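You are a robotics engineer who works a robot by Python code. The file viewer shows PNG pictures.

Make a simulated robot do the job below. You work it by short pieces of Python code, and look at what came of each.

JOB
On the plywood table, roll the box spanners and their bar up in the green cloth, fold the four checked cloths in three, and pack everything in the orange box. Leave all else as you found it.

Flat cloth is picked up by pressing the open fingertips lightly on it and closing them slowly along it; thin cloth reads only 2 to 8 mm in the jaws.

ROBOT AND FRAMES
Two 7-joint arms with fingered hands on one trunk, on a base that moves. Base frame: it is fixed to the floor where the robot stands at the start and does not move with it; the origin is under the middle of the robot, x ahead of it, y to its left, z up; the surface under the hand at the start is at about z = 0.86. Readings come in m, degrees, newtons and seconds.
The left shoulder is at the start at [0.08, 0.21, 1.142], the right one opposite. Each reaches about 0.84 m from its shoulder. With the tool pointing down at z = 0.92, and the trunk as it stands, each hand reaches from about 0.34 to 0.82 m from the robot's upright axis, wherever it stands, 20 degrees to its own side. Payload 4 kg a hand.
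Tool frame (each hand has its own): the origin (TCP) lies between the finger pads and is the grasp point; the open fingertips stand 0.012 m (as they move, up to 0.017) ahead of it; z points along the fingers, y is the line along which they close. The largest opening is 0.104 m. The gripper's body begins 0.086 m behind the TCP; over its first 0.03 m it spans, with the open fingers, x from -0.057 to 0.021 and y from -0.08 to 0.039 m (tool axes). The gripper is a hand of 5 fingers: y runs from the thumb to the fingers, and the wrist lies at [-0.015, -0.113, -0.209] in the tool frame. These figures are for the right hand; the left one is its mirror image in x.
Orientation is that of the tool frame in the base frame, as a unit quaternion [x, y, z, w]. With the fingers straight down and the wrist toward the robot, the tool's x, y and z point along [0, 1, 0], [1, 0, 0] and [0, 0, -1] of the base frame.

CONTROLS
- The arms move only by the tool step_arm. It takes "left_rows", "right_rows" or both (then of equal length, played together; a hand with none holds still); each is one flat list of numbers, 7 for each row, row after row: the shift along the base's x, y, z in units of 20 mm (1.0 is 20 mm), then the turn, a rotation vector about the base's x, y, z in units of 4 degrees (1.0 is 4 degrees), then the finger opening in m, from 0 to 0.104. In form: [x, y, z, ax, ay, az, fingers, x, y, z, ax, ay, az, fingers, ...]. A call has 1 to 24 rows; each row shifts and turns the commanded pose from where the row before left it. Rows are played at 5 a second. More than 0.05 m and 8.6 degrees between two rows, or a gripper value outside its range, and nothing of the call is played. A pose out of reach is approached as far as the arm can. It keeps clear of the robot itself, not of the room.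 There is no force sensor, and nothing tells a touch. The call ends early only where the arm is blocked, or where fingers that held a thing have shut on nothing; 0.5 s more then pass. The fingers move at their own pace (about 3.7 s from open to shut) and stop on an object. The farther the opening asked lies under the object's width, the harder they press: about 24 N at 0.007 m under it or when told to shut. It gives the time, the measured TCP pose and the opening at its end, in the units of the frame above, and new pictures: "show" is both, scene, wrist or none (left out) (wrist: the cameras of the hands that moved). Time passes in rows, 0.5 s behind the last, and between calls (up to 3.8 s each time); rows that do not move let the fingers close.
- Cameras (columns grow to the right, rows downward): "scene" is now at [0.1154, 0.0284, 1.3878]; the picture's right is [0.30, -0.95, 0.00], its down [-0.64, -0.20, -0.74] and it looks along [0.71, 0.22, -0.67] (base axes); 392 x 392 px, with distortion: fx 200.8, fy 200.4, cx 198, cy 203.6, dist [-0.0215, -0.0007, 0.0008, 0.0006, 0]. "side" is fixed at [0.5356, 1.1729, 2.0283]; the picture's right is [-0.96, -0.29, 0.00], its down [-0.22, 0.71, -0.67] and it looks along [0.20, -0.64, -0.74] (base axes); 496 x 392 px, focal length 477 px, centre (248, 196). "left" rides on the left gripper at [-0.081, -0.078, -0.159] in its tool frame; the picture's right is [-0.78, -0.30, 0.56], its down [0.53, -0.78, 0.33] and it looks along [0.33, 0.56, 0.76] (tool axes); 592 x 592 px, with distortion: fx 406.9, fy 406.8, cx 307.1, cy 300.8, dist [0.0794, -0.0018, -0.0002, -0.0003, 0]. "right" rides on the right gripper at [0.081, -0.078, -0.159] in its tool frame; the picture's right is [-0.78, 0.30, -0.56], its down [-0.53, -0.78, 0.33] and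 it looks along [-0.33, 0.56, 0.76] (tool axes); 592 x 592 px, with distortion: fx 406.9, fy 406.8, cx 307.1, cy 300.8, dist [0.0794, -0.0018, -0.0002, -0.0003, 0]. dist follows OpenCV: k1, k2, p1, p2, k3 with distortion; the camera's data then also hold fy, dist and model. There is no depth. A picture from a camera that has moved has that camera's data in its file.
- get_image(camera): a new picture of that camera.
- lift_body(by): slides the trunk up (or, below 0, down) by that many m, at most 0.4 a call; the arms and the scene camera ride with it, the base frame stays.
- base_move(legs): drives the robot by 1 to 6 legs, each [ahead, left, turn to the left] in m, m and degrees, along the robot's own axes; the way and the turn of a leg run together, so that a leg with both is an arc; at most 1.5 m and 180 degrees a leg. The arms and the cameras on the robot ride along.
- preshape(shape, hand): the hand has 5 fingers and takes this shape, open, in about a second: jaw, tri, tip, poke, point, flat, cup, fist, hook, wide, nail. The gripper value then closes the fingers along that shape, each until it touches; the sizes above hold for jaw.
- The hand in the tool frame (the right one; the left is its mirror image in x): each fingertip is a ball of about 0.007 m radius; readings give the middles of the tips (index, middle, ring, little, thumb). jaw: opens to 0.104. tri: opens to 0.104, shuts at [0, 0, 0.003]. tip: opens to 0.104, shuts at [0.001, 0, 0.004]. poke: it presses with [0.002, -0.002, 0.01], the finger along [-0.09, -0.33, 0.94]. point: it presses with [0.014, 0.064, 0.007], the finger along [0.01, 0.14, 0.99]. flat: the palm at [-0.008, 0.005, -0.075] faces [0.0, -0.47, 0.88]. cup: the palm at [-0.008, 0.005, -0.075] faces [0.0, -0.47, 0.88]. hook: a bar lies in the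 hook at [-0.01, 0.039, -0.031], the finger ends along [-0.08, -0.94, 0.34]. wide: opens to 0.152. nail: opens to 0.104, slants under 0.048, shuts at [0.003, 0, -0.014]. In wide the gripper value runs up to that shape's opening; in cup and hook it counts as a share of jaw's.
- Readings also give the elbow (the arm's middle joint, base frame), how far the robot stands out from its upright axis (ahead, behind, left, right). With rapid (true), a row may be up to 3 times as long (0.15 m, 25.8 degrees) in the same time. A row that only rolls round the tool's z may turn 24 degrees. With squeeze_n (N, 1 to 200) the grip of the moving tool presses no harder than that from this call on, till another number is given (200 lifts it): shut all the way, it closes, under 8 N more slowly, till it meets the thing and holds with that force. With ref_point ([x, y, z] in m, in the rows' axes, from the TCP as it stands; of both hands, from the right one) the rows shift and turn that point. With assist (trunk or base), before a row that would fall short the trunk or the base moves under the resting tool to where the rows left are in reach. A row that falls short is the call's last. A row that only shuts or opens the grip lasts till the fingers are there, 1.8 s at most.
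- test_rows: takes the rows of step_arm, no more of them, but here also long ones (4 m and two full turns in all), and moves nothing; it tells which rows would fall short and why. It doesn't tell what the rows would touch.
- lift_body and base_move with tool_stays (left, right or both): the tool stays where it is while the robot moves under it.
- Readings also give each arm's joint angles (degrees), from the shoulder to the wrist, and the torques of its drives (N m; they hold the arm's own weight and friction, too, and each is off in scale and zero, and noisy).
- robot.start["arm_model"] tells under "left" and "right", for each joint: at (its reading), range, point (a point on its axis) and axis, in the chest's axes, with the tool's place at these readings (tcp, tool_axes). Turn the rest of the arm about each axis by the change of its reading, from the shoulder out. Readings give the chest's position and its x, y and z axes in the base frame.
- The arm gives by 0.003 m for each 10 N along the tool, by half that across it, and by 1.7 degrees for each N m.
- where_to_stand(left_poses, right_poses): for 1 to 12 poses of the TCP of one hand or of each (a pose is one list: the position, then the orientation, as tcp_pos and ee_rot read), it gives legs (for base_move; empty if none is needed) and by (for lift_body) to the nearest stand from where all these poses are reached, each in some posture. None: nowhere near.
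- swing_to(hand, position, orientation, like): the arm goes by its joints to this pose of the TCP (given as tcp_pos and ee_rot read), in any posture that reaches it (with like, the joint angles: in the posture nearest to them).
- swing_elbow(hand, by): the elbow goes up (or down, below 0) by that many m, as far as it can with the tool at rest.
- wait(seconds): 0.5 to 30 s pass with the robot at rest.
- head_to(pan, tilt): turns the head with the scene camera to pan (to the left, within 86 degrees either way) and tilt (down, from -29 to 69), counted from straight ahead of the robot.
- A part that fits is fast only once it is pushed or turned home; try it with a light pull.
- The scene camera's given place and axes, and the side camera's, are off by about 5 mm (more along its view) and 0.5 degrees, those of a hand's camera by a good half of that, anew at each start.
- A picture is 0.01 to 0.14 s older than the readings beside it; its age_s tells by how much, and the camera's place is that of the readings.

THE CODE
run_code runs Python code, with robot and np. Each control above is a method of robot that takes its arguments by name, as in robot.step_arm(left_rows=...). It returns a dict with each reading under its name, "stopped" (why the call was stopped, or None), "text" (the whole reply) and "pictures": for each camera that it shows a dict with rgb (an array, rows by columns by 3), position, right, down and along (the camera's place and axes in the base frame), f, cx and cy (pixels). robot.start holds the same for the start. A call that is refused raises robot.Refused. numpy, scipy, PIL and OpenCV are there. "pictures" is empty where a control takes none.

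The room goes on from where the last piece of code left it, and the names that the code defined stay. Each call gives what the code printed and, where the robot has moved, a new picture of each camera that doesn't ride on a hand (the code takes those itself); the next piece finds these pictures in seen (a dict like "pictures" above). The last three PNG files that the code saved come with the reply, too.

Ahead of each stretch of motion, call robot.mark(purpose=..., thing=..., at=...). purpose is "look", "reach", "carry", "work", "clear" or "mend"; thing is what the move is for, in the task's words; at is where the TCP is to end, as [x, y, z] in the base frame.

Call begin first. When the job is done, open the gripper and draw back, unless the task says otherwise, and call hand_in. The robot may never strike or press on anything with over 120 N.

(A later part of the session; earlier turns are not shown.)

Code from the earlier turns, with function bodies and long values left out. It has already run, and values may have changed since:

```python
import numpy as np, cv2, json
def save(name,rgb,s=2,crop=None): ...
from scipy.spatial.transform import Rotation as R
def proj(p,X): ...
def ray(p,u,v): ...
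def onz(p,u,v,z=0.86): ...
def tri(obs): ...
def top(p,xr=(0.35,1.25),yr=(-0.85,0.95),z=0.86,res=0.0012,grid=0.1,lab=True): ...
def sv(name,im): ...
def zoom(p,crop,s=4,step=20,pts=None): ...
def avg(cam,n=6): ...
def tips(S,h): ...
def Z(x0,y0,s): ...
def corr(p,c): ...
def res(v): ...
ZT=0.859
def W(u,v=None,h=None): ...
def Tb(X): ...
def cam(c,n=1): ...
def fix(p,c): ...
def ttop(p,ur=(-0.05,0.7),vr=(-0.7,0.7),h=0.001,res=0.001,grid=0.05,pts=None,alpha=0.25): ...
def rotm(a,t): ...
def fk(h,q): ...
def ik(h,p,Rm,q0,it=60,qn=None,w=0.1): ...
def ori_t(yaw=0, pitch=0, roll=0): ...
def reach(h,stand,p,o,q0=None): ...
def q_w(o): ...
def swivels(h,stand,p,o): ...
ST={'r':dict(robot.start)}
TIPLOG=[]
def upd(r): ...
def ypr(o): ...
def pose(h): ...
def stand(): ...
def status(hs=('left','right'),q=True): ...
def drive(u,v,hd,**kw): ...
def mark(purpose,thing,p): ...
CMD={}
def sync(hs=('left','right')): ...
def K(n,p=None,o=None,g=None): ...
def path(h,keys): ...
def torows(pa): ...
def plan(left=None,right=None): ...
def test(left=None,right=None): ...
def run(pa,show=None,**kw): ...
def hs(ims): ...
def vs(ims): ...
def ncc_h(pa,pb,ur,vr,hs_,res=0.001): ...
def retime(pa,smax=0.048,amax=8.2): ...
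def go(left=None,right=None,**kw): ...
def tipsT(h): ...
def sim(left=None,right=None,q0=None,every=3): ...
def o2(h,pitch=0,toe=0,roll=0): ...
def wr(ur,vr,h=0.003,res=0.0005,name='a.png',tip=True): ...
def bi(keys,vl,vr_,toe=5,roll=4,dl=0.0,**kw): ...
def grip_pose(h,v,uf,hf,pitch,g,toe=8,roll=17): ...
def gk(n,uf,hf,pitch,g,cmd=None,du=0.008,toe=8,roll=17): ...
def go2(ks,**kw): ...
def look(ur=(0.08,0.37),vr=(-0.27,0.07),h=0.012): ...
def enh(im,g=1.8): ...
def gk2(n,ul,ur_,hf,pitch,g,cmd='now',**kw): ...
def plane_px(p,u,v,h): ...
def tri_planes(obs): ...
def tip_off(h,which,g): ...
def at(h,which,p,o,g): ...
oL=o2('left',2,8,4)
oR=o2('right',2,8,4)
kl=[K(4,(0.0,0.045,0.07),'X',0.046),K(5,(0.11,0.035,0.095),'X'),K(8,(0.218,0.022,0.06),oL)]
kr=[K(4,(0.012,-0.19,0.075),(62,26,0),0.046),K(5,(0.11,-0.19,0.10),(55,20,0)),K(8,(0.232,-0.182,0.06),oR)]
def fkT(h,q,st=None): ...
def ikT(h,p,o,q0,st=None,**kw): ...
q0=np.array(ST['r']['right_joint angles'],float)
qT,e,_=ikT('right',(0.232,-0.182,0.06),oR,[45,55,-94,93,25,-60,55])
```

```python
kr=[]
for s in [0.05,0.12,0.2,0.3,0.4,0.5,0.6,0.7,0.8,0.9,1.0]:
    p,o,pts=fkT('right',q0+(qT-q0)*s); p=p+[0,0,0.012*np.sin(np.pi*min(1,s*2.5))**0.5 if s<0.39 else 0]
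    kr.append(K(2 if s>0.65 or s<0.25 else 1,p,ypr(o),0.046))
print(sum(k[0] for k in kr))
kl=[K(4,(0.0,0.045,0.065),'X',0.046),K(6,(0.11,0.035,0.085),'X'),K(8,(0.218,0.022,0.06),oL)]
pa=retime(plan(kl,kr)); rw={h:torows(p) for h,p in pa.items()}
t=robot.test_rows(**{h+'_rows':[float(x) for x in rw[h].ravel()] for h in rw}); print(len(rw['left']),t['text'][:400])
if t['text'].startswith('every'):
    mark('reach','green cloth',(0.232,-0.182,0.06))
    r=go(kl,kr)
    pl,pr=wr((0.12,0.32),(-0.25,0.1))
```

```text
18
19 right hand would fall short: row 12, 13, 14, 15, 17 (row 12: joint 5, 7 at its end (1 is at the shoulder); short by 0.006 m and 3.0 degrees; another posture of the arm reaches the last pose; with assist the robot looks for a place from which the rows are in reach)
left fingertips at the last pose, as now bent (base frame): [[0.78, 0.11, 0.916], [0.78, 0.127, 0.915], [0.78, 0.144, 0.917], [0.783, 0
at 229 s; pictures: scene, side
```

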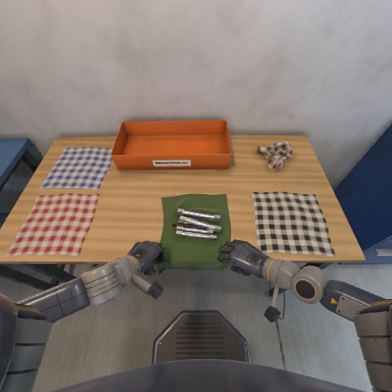

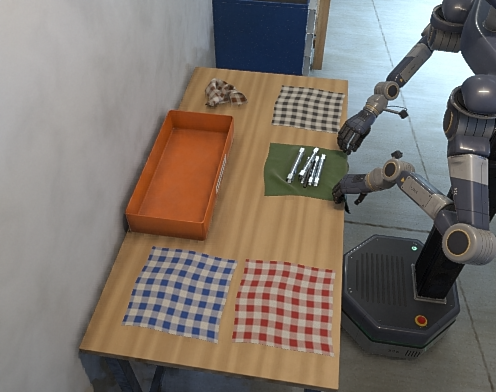

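```python
def tr(kl,kr):
    pa=retime(plan(kl,kr)); rw={h:torows(p) for h,p in pa.items()}
    n=len(next(iter(rw.values())))
    if n>24:
        ii=np.unique(np.linspace(0,n,25).round().astype(int)); rw={h:torows(p[ii]) for h,p in pa.items()}
    t=robot.test_rows(**{h+'_rows':[float(x) for x in rw[h].ravel()] for h in rw})['text']
    return n,' | '.join(l for l in t.split('\n') if 'fingertips' not in l)[:230]
cands={}
for name,(a6,a5) in {'q6first':(0.45,1.6),'q6first2':(0.6,1.3),'q5first':(2.0,0.6),'q5first2':(3.0,0.45)}.items():
    kr=[];P=[]
    for s in np.linspace(0,1,10)[1:]:
        q=q0+(qT-q0)*s; q[5]=q0[5]+(qT[5]-q0[5])*s**a6; q[4]=q0[4]+(qT[4]-q0[4])*s**a5; q[6]=q0[6]+(qT[6]-q0[6])*s**a5
        p,o,pts=fkT('right',q); kr.append(K(2,p,ypr(o),0.046)); P.append(np.r_[p.round(3),ypr(o).round()])
    cands[name]=kr; print(name,tr(None,kr)); print(np.array(P))
```

```text
q6first (20, 'every row is in reach')
[[  0.085  -0.197   0.104  49.     44.    -12.   ]
 [  0.139  -0.211   0.139  47.     51.    -17.   ]
 [  0.187  -0.228   0.165  41.     56.    -19.   ]
 [  0.23   -0.247   0.179  31.     57.    -17.   ]
 [  0.266  -0.266   0.177  18.     55.    -12.   ]
 [  0.289  -0.276   0.158   8.     47.     -8.   ]
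 [  0.294  -0.27    0.125   2.     35.     -5.   ]
 [  0.275  -0.239   0.087   2.     19.     -2.   ]
 [  0.232  -0.182   0.06    8.      2.      4.   ]]
q6first2 (19, 'every row is in reach')
[[  0.069  -0.193   0.08   50.     38.     -8.   ]
 [  0.128  -0.207   0.111  45.     45.    -12.   ]
 [  0.18   -0.225   0.134  37.     49.    -13.   ]
 [  0.224  -0.244   0.145  27.     50.    -11.   ]
 [  0.258  -0.26    0.144  17.     47.     -8.   ]
 [  0.278  -0.267   0.13    8.     40.     -6.   ]
 [  0.282  -0.258   0.105   4.     29.     -3.   ]
 [  0.267  -0.23    0.078   3.     16.     -1.   ]
 [  0.232  -0.182   0.06    8.      2.      4.   ]]
q5first (18, 'every row is in reach')
[[ 1.20e-02 -1.75e-01  4.40e-02  4.70e+01  2.70e+01  9.00e+00]
 [ 5.40e-02 -1.71e-01  5.80e-02  4.30e+01  3.00e+01  1.10e+01]
 [ 1.00e-01 -1.69e-01  7.20e-02  3.80e+01  3.20e+01  1.10e+01]
 [ 1.47e-01 -1.70e-01  8.40e-02  3.30e+01  3.20e+01  1.10e+01]
 [ 1.90e-01 -1.73e-01  9.20e-02  2.70e+01  3.10e+01  1.10e+01]
 [ 2.24e-01 -1.77e-01  9.30e-02  2.00e+01  2.80e+01  1.00e+01]
 [ 2.45e-01 -1.81e-01  8.70e-02  1.50e+01  2.20e+01  9.00e+00]
 [ 2.49e-01 -1.83e-01  7.40e-02  1.10e+01  1.40e+01  7.00e+00]
 [ 2.32e-01 -1.82e-01  6.00e-02  8.00e+00  2.00e+00  4.00e+00]]
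q5first2 (19, 'every row is in reach')
[[ 8.00e-03 -1.69e-01  4.90e-02  4.30e+01  2.70e+01  1.50e+01]
 [ 4.50e-02 -1.62e-01  6.30e-02  4.00e+01  2.90e+01  1.80e+01]
 [ 8.40e-02 -1.55e-01  7.80e-02  3.70e+01  3.10e+01  1.90e+01]
 [ 1.26e-01 -1.48e-01  9.30e-02  3.40e+01  3.30e+01  1.90e+01]
 [ 1.67e-01 -1.43e-01  1.03e-01  3.00e+01  3.30e+01  1.90e+01]
 [ 2.05e-01 -1.43e-01  1.07e-01  2.50e+01  3.00e+01  1.70e+01]
 [ 2.34e-01 -1.48e-01  1.01e-01  1.90e+01  2.50e+01  1.50e+01]
 [ 2.47e-01 -1.61e-01  8.30e-02  1.40e+01  1.60e+01  1.10e+01]
 [ 2.32e-01 -1.82e-01  6.00e-02  8.00e+00  2.00e+00  4.00e+00]]
at 229 s; pictures: scene, side
```

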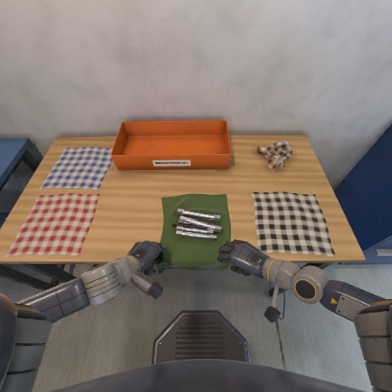

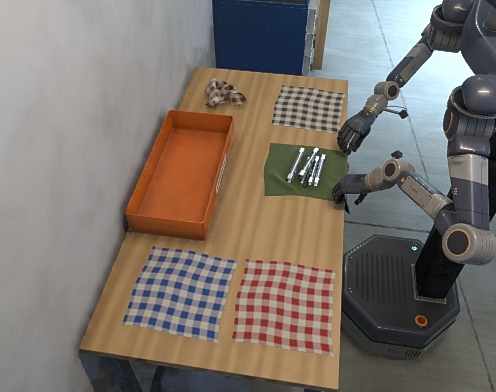

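```python
kr=[K(k[0],np.array(k[1])+[0,-0.004*(i<7),0.008*(i<6)],k[2],k[3]) for i,k in enumerate(cands['q5first'])]
n,t=tr(kl,kr); print(n,t)
if t.startswith('every'):
    mark('reach','green cloth',(0.232,-0.182,0.06))
    r=go(kl,kr)
    pl,pr=wr((0.12,0.32),(-0.25,0.1))
```

```text
18 every row is in reach
left at [0.2193 0.0221 0.0596] [-7.9  1.9 -3.9] err mm [ 1.3  0.1 -0.4] deg 0.2 open 0.0442 q [45, 56, -93, 93, 30, -59, 50] elb [-0.08  0.31  0.26]
right at [ 0.2326 -0.1812  0.0593] [8.  1.9 3.7] err mm [ 0.6  0.8 -0.7] deg 0.1 open 0.042 q [21, 97, -134, 89, 40, -34, 102] elb [ 0.03 -0.43  0.47]
at 233 s; pictures: scene, side, a.png, b.png
```

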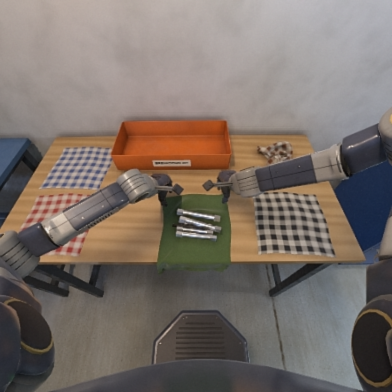

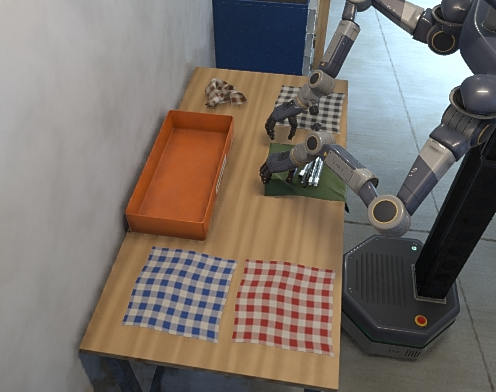

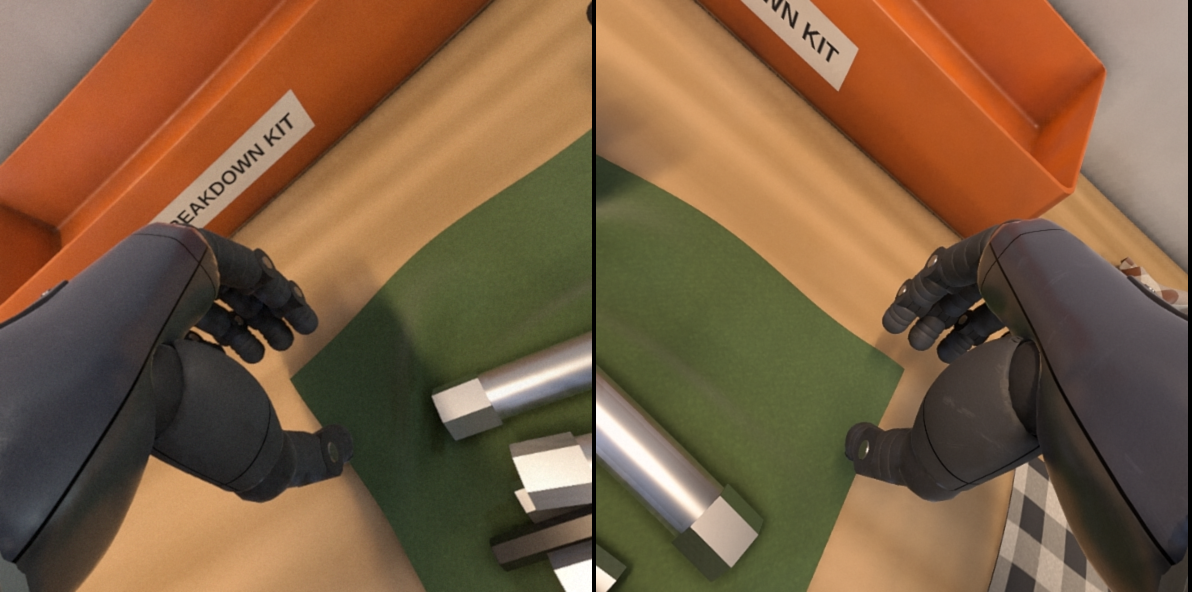

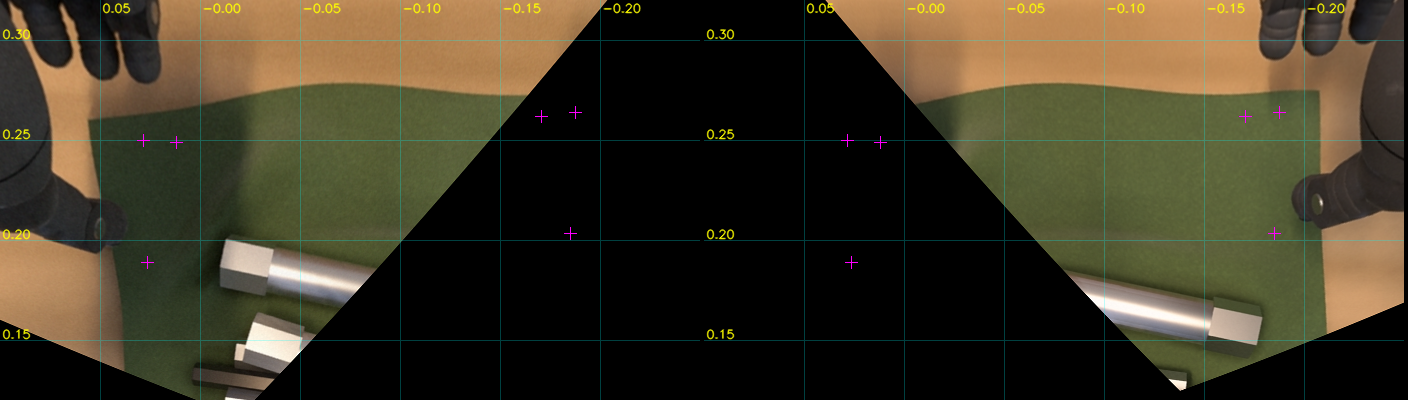

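```python
def pinch_keys(h,u,v,o_a,o_b,hp=0.0108,nclose=9,ndown=3):
    return [K(ndown,(u,v,0.019),o_a),K(2,(u,v,hp)),K(1),K(nclose,(u,v,hp-0.0005),o_b,(0.0,)),K(2)]
kl=pinch_keys('left',0.2255,0.021,o2('left',2,8,4),o2('left',4,8,4))+[K(4,(0.2275,0.021,0.04))]
kr=pinch_keys('right',0.2365,-0.181,o2('right',2,8,4),o2('right',4,8,4))+[K(4,(0.2385,-0.181,0.04))]
mark('reach','green cloth',(0.2365,-0.181,0.011))
r=go(kl,kr,squeeze_n=20)
pl,pr,ps,pd=look((-0.06,0.36),(-0.30,0.1),0.012)
```

```text
STOPPED stopped in row 21 (left hand): the held thing left the tool; the commanded pose is now the measured one
left at [0.2289 0.0216 0.0393] [-8.2  3.7 -3.7] err mm [ 1.4  0.6 -0.7] deg 0.4 open 0.0 q [45, 53, -94, 90, 26, -54, 50] elb [-0.09  0.3   0.25]
right at [ 0.2395 -0.1806  0.0393] [8.2 3.9 3.2] err mm [ 1.   0.4 -0.7] deg 0.3 open 0.0 q [27, 85, -124, 86, 33, -40, 93] elb [ 0.02 -0.46  0.41]
at 238 s; pictures: scene, side, a.png, b.png
```

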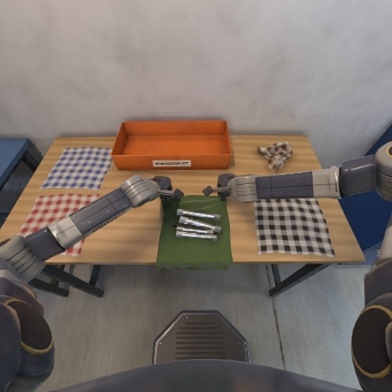

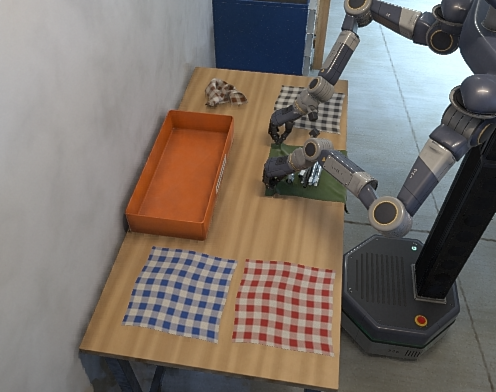

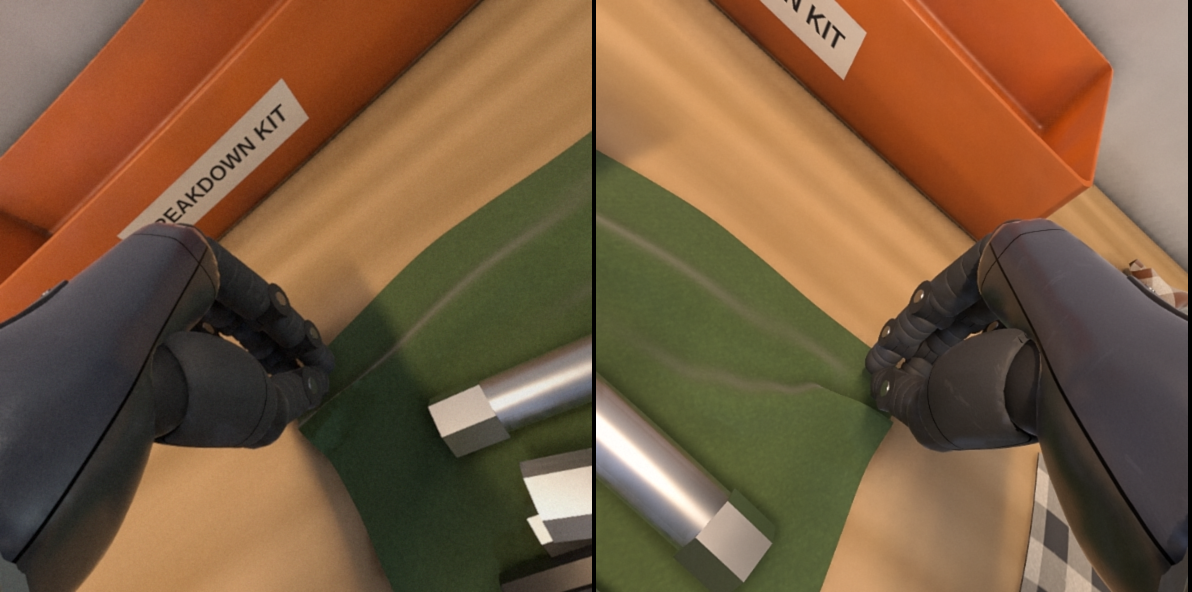

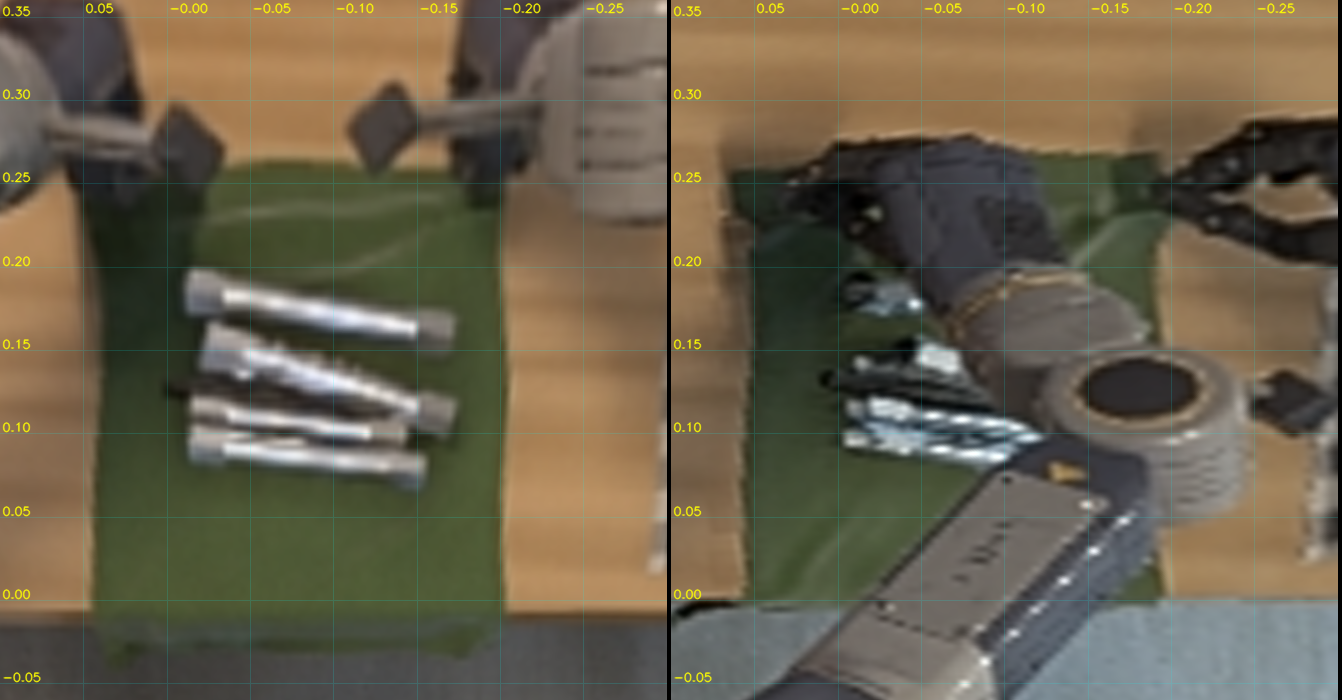

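```python
sync(); CMD['left'][6]=0; CMD['right'][6]=0
CMD['left'][3:6]=o2('left',4,8,4); CMD['right'][3:6]=o2('right',4,8,4)
pl,pr=wr((0.14,0.30),(-0.24,0.09),res=0.0004)
a=dict(pl); a['rgb']=enh(pl['rgb'],1.8); b=dict(pr); b['rgb']=enh(pr['rgb'],1.5)
sv('a.png',hs([zoom(a,(250,280,450,500),3,20),zoom(b,(120,280,340,500),3,20)]))
print(tipsT('left').round(4),tipsT('right').round(4))
```

```text
[[0.2347 0.0145 0.0359]
 [0.2333 0.0312 0.0349]
 [0.2355 0.0493 0.037 ]
 [0.2408 0.0634 0.0492]
 [0.2257 0.0213 0.0373]] [[ 0.2454 -0.1735  0.0347]
 [ 0.2464 -0.1899  0.0359]
 [ 0.2469 -0.2072  0.0381]
 [ 0.2506 -0.223   0.0494]
 [ 0.2351 -0.1813  0.0363]]
at 238 s; pictures: b.png, a.png
```

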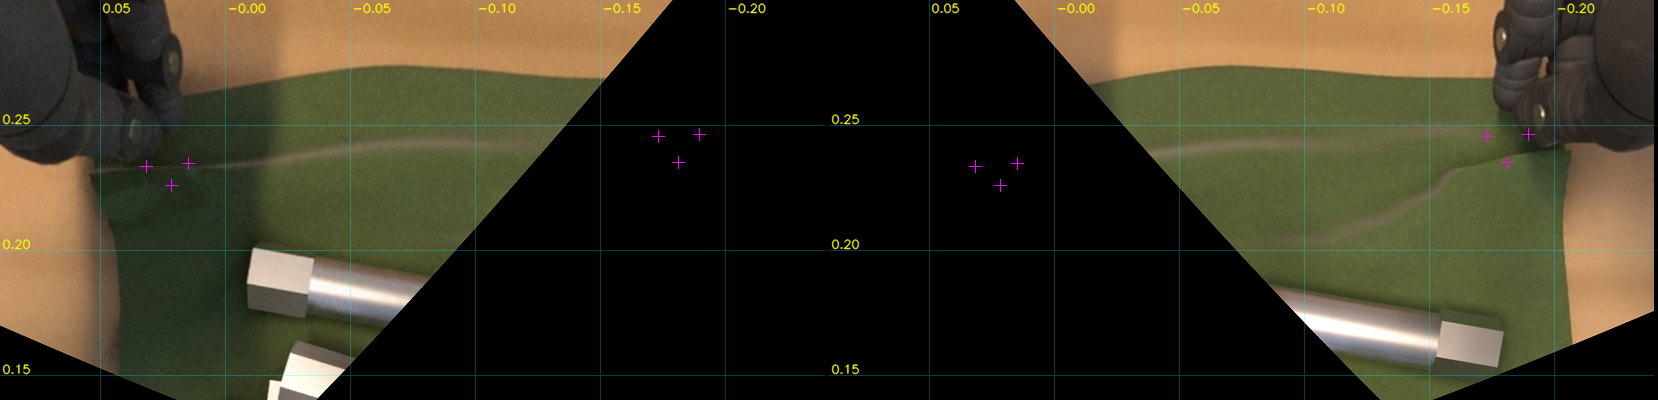

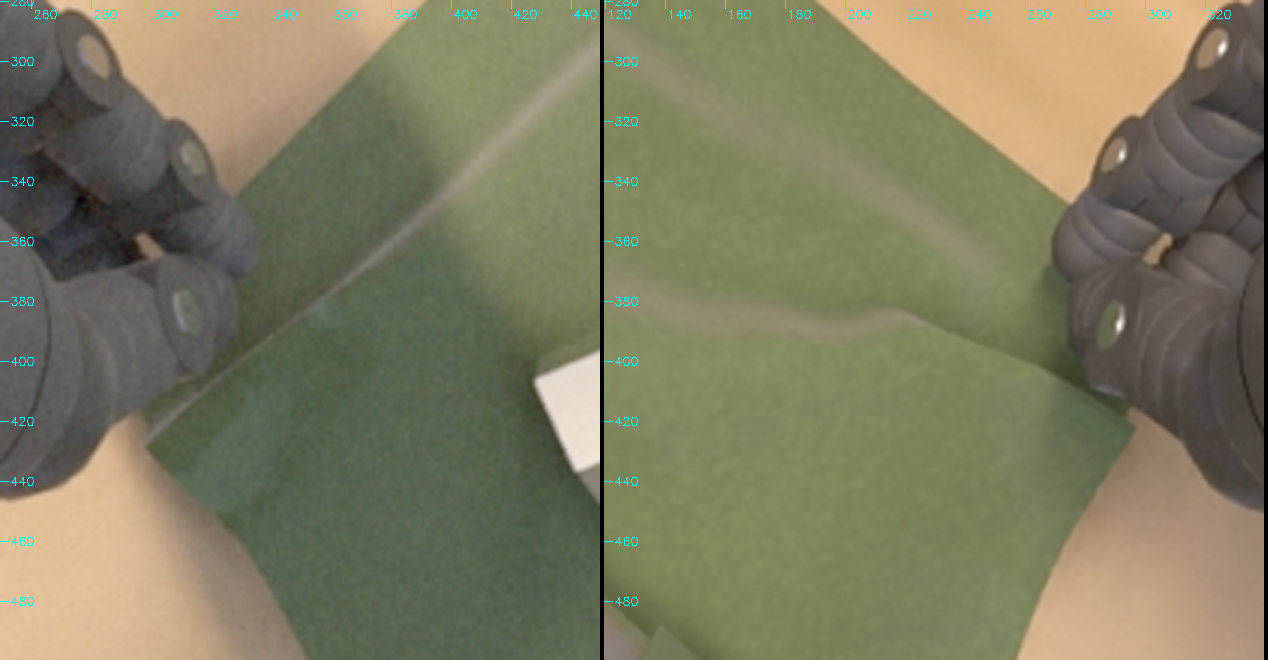

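```python
def sweep_keys(h,uF,v,g=0.05,toe=8,roll=4,hp=0.0108,n=11,still='T',pre=None):
    oa,ob=o2(h,2,toe,roll),o2(h,3.5,toe,roll)
    y=ori_t(*oa).apply([0,1,0]); y[2]=0
    p0=np.array([uF,v,0])-y*(g/2+0.007)
    p1=p0+y*(g/2)*{'T':-1,'F':1,'C':0}[still]
    return p0,p1,oa,ob
ks={}
for h,uF,v in(('left',0.2515,0.019),('right',0.261,-0.178)):
    p0,p1,oa,ob=sweep_keys(h,uF,v); print(p0,p1)
    ks[h]=[K(8,p0+[0,0,0.03],oa,0.05),K(2,p0+[0,0,0.017]),K(2,p0+[0,0,0.0108]),K(11,p1+[0,0,0.0100],ob,(0.0,)),K(2)]
mark('mend','green cloth',p1+[0,0,0.01])
r=go(ks['left'],ks['right'],squeeze_n=20)
pl,pr=wr((0.10,0.30),(-0.24,0.09),res=0.0004)
a=dict(pl); a['rgb']=enh(pl['rgb'],1.8); b=dict(pr); b['rgb']=enh(pr['rgb'],1.5)
sv('a.png',hs([zoom(a,(230,240,470,480),3,20),zoom(b,(120,240,360,480),3,20)]))
print(tipsT('left').round(4),tipsT('right').round(4))
```

```text
[0.21983073 0.02345354 0.        ] [0.19508911 0.02693287 0.        ]
[ 0.22933073 -0.18245354  0.        ] [ 0.20458911 -0.18593287  0.        ]
left at [0.1943 0.026  0.0119] [-8.2  3.4 -4. ] err mm [-0.8 -1.   1.9] deg 0.6 open 0.0103 q [52, 48, -100, 93, 20, -52, 51] elb [-0.12  0.3   0.23]
right at [ 0.2051 -0.1851  0.0118] [8.4 3.5 3.3] err mm [0.5 0.8 1.8] deg 0.5 open 0.007 q [30, 79, -125, 90, 24, -43, 97] elb [ 0.01 -0.47  0.38]
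[[0.2053 0.0181 0.0104]
 [0.2069 0.0348 0.0096]
 [0.2079 0.0515 0.0104]
 [0.2107 0.0677 0.0217]
 [0.1936 0.0259 0.0129]] [[ 0.2126 -0.1779  0.0093]
 [ 0.2143 -0.1938  0.0095]
 [ 0.2163 -0.2103  0.0106]
 [ 0.2197 -0.2266  0.0218]
 [ 0.209  -0.1848  0.015 ]]
at 244 s; pictures: scene, side, b.png, a.png
```

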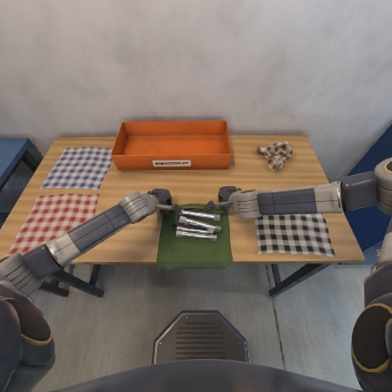

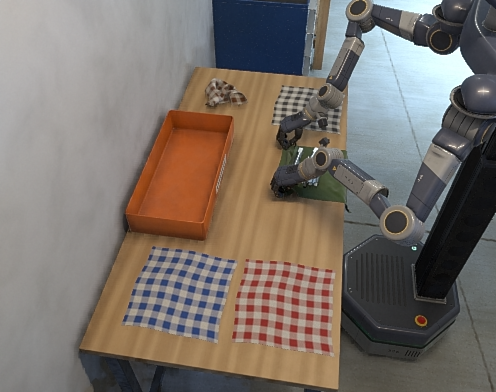

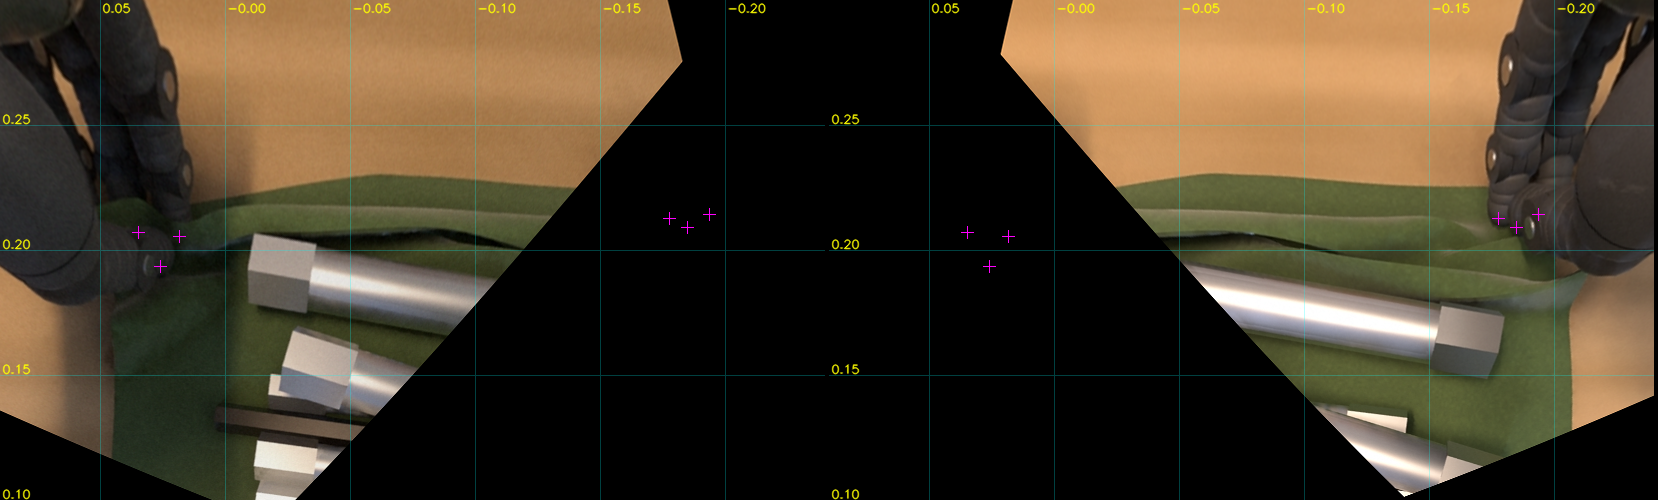

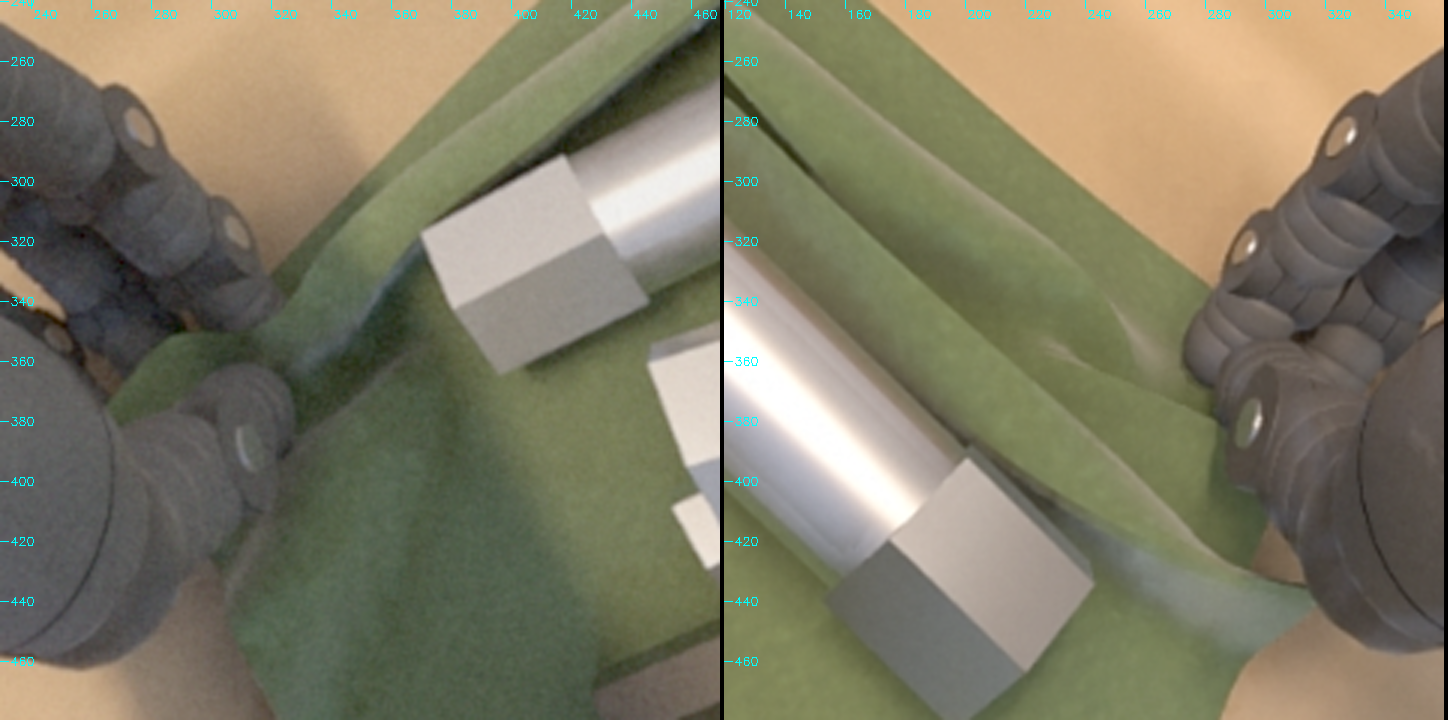

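```python
mark('mend','green cloth',(0.205,-0.186,0.038))
r=go([K(4,(0.203,0.027,0.036))],[K(4,(0.203,-0.187,0.038))],squeeze_n=20)
pl,pr=wr((0.10,0.30),(-0.24,0.09),res=0.0004)
a=dict(pl); a['rgb']=enh(pl['rgb'],1.8); b=dict(pr); b['rgb']=enh(pr['rgb'],1.5)
sv('a.png',hs([zoom(a,(230,280,470,520),3,20),zoom(b,(120,280,360,520),3,20)]))
print(tipsT('left').round(4),tipsT('right').round(4))
```

```text
STOPPED stopped in row 4 (right hand): the held thing left the tool; the commanded pose is now the measured one
left at [0.2022 0.0269 0.0361] [-8.3  3.1 -3.9] err mm [-0.8 -0.1  0.1] deg 0.6 open 0.0047 q [50, 51, -97, 95, 24, -56, 50] elb [-0.11  0.31  0.24]
right at [ 0.2031 -0.1867  0.0379] [8.3 3.3 3.3] err mm [ 0.1  0.3 -0.1] deg 0.4 open 0.0 q [31, 84, -124, 94, 28, -44, 96] elb [ 0.01 -0.47  0.4 ]
[[0.2131 0.018  0.0339]
 [0.2119 0.0362 0.0344]
 [0.2125 0.0527 0.0341]
 [0.2164 0.0692 0.0461]
 [0.2007 0.0254 0.0362]] [[ 0.2053 -0.1805  0.0344]
 [ 0.2093 -0.197   0.0326]
 [ 0.2103 -0.2143  0.0362]
 [ 0.2143 -0.2303  0.0482]
 [ 0.1987 -0.1885  0.0346]]
at 246 s; pictures: scene, side, b.png, a.png
```

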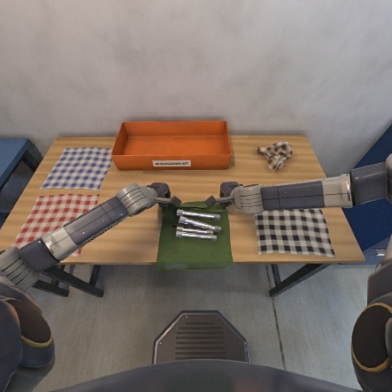

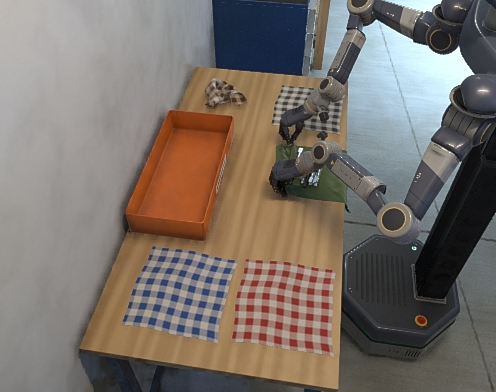

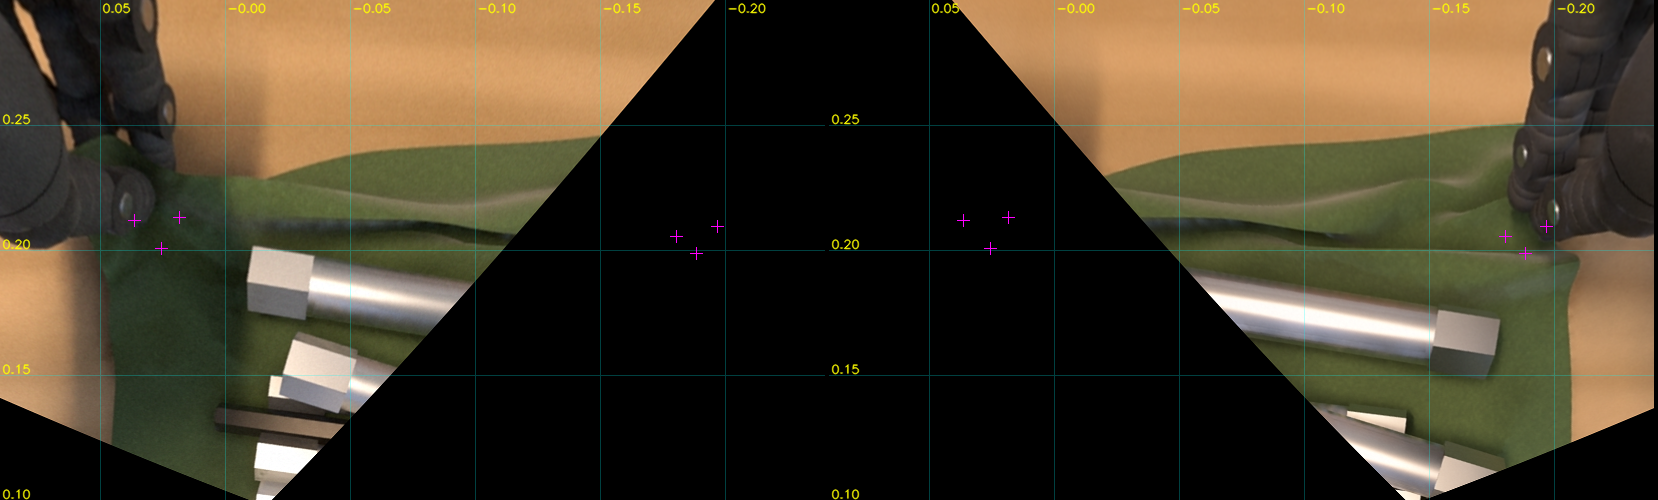

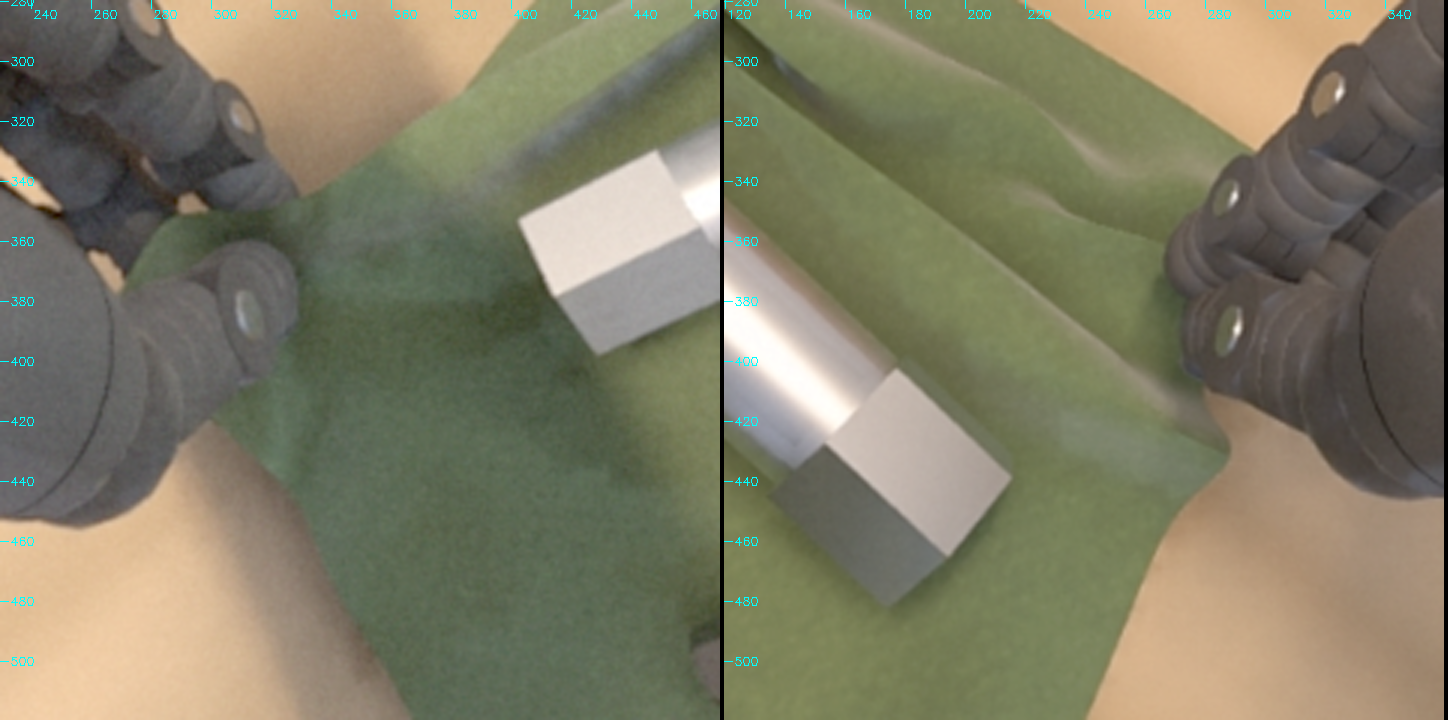

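```python
sync(['right']); CMD['right'][6]=0; CMD['right'][3:6]=o2('right',3.5,8,4)
for h in('left','right'):
    L=sorted([(g,t) for hh,s,g,t in TIPLOG if hh==h and s=='jaw'],key=lambda x:x[0])
    seen_=set()
    for g,t in L:
        k=(round(g,4),round(t[4,1],4))
        if k in seen_: continue
        seen_.add(k)
    G=np.array([g for g,t in L]); T=np.array([t for g,t in L])
    for a,b in[(0,0.001),(0.001,0.012),(0.012,0.024),(0.024,0.035),(0.035,0.05),(0.05,0.07),(0.07,0.11)]:
        m=(G>=a)&(G<b)
        if m.sum(): print(h,a,b,m.sum(),'g %.4f'%np.median(G[m]),'y',(np.median(T[m,:,1],0)*1000).round(1),'z',(np.median(T[m,:,2],0)*1000).round(1),'x',(np.median(T[m,:,0],0)*1000).round(1))
```

```text
left 0 0.001 11 g 0.0000 y [ 5.   1.7 -0.9  1.5 -4.8] z [  4.7   3.7  -0.4 -12.9   3.1] x [-7.6 10.3 28.3 41.5 -0.3]
left 0.001 0.012 34 g 0.0083 y [ 11.6  10.9   8.7   8.3 -11.5] z [  3.7   3.8   0.  -11.8   2.9] x [-6.2 10.9 27.4 43.  -0.4]
left 0.012 0.024 7 g 0.0195 y [ 17.3  17.   17.   20.5 -17.9] z [  4.2   4.1   0.2 -11.3   3.5] x [-6.2 10.8 27.8 42.8 -0.6]
left 0.024 0.035 13 g 0.0323 y [ 22.4  22.9  22.2  25.4 -23.7] z [  4.3   3.5   0.1 -12.1   2.7] x [-6.1 10.8 27.7 42.2  0.6]
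left 0.035 0.05 21 g 0.0372 y [ 26.9  26.6  27.1  29.3 -28.1] z [  5.    4.3   0.3 -12.7   3.3] x [-5.5 11.3 27.2 42.5 -0.2]
left 0.05 0.07 3 g 0.0622 y [ 37.3  39.3  36.6  34.6 -39.1] z [  3.5   3.7  -0.7 -12.1   3.5] x [-6.4 10.8 28.6 42.2 -0.1]
left 0.07 0.11 4 g 0.1037 y [ 58.2  59.3  60.1  56.7 -58.6] z [  2.7   4.1   0.4 -19.2   2.4] x [-6.2 11.2 27.2 43.1  0.8]
right 0 0.001 21 g 0.0000 y [ 2.1  3.4  0.3  1.7 -7.2] z [  4.    4.    0.2 -12.2   3. ] x [  7.3  -9.9 -27.  -42.7  -0.9]
right 0.001 0.012 4 g 0.0089 y [ 11.1  10.2   8.8   9.5 -13. ] z [  4.    3.8  -0.1 -12.5   2.6] x [  6.  -10.5 -27.5 -42.4   0.2]
right 0.012 0.024 6 g 0.0188 y [ 16.9  17.1  17.4  18.9 -17.9] z [  4.3   4.2   0.3 -12.5   3.6] x [  6.1 -11.  -27.7 -42.7  -0.5]
right 0.024 0.035 5 g 0.0305 y [ 22.   21.4  21.9  25.  -22.7] z [  3.9   3.7  -0.1 -12.3   2.6] x [  6.  -10.9 -27.1 -42.7   0. ]
right 0.035 0.05 16 g 0.0432 y [ 28.9  30.6  30.   31.6 -29.7] z [  4.2   3.7   0.5 -12.    2.9] x [  6.2 -11.4 -28.  -43.1   0.2]
right 0.05 0.07 4 g 0.0588 y [ 38.3  38.3  36.4  33.9 -35.4] z [  4.3   4.2  -0.  -12.    2.9] x [  6.  -10.8 -28.2 -43.4   0.6]
right 0.07 0.11 7 g 0.1003 y [ 56.   57.2  57.   56.1 -57.8] z [  4.1   4.   -0.3 -18.2   2.4] x [  5.2 -11.  -28.  -43.   -0.3]
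at 246 s; pictures: none, as the robot has not moved
```

```python
g=0.052
oa=o2('right',-7,8,2); ob=o2('right',3,8,2)
vF=-0.179
kr=[K(10,at('right','F',(0.241,vF,0.022),oa,g),oa,g),K(2,at('right','F',(0.241,vF,0.0088),oa,g)),K(4,at('right','F',(0.263,vF,0.0088),oa,g)),K(3,at('right','F',(0.263,vF,0.0083),ob,g),ob)]
mark('mend','green cloth',kr[-1][1]); print(kr[-1][1])
r=go(None,kr)
pl,pr=wr((0.10,0.30),(-0.24,0.09),res=0.0004)
b=dict(pr); b['rgb']=enh(pr['rgb'],1.5)
sv('a.png',zoom(b,(100,240,380,520),3,20))
print(tipsT('right').round(4))
```

```text
[ 0.23018562 -0.18372404  0.01038317]
right at [ 0.2306 -0.1832  0.0141] [8.5 2.5 1.3] err mm [0.4 0.5 3.7] deg 0.8 open 0.053 q [26, 80, -124, 84, 32, -42, 90] elb [ 0.02 -0.45  0.38]
[[ 0.2623 -0.1721  0.0118]
 [ 0.2667 -0.1886  0.012 ]
 [ 0.2677 -0.2057  0.0151]
 [ 0.2712 -0.2193  0.0272]
 [ 0.1962 -0.1879  0.0091]]
at 251 s; pictures: scene, side, b.png, a.png
```

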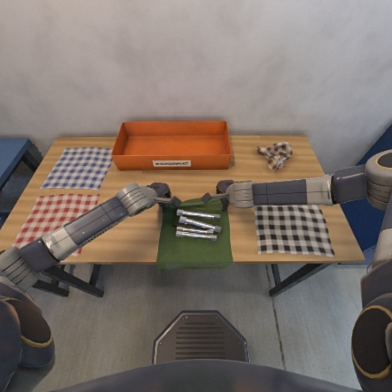

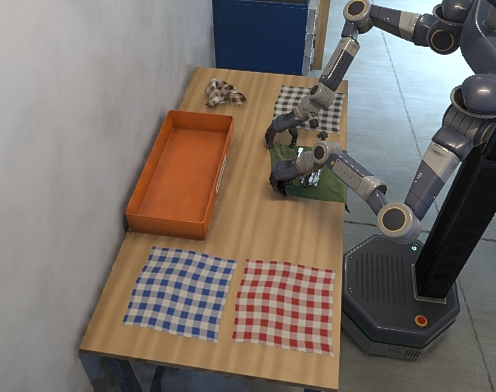

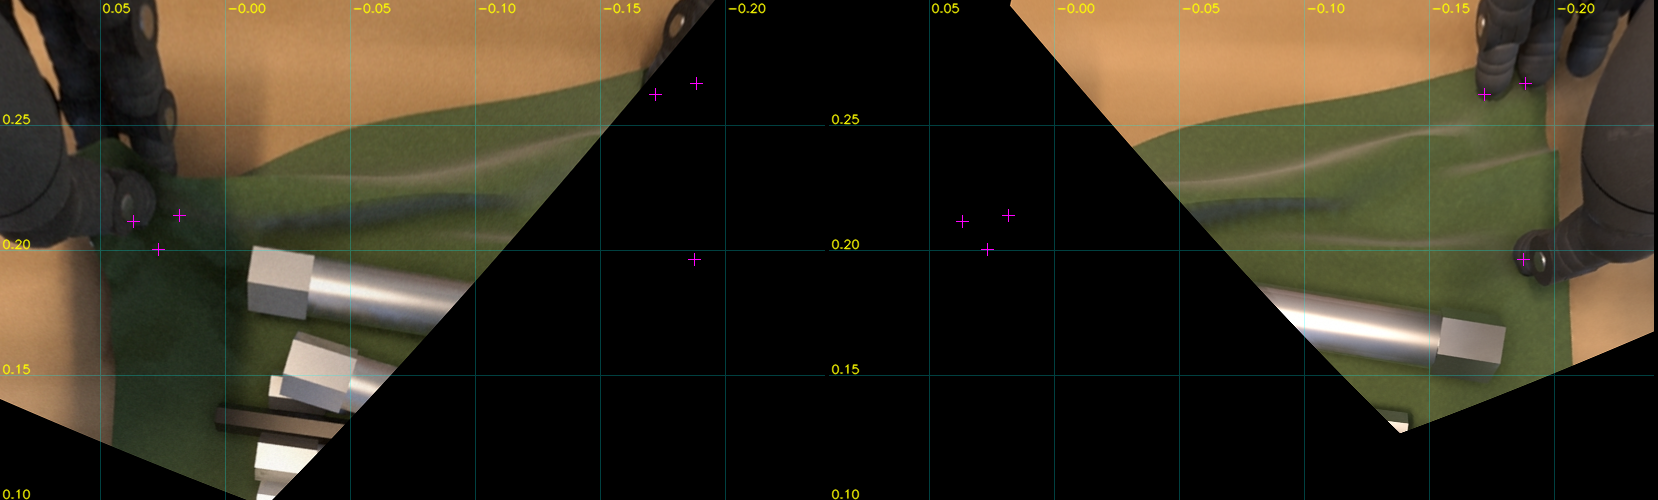

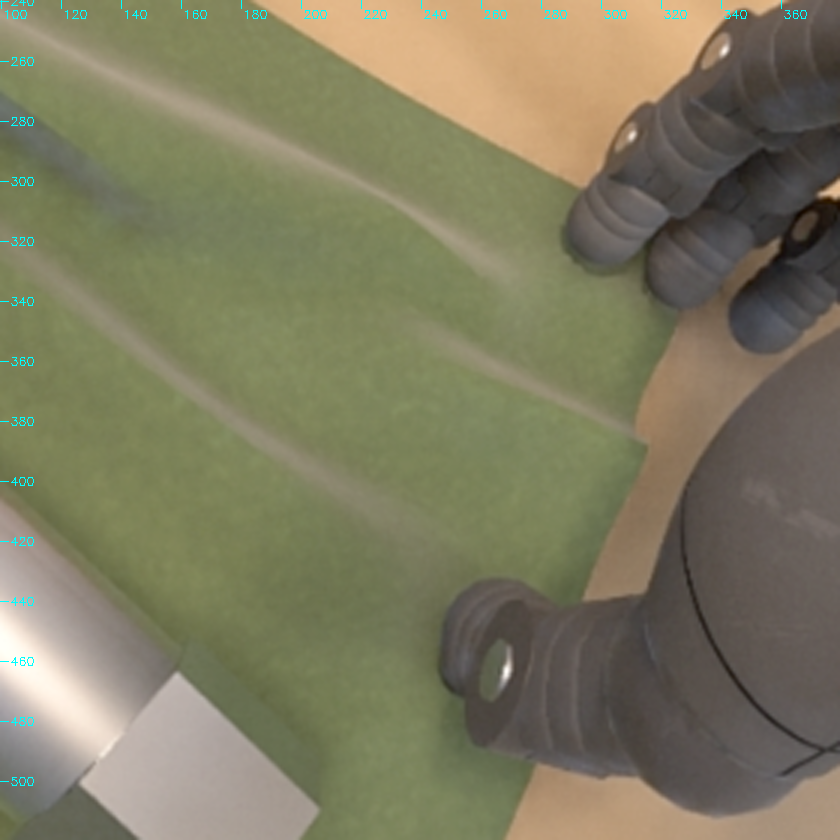

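```python
oc=o2('right',-0.3,8,2)
T0=np.array([0.197,-0.188])
def tcp_from_T(h,T0,o,g,hh): 
    p=at(h,'T',(T0[0],T0[1],0),o,g); p[2]=hh; return p
mark('reach','green cloth',tcp_from_T('right',T0+[0.004,0],oc,0,0.0108))
r=go(None,[K(1,tcp_from_T('right',T0,oc,0.052,0.0108),oc),K(1,None,None,0.047),K(4,tcp_from_T('right',T0+[0.002,0],oc,0.028,0.0108),oc,(0.028,))],squeeze_n=20)
print(tipsT('right').round(4))
pr=cam('right'); b=dict(pr); b['rgb']=enh(pr['rgb'],1.5)
sv('a.png',zoom(b,(100,240,380,520),3,20))
```

```text
right at [ 0.2216 -0.1854  0.0124] [ 8.3 -0.2  1.6] err mm [ 1.8 -0.2  1.6] deg 0.6 open 0.0245 q [27, 81, -124, 85, 36, -42, 88] elb [ 0.02 -0.46  0.39]
[[ 0.2351 -0.1779  0.0104]
 [ 0.2437 -0.1942  0.0099]
 [ 0.2439 -0.2105  0.012 ]
 [ 0.2476 -0.226   0.0238]
 [ 0.2157 -0.1857  0.0125]]
at 253 s; pictures: scene, side, a.png
```

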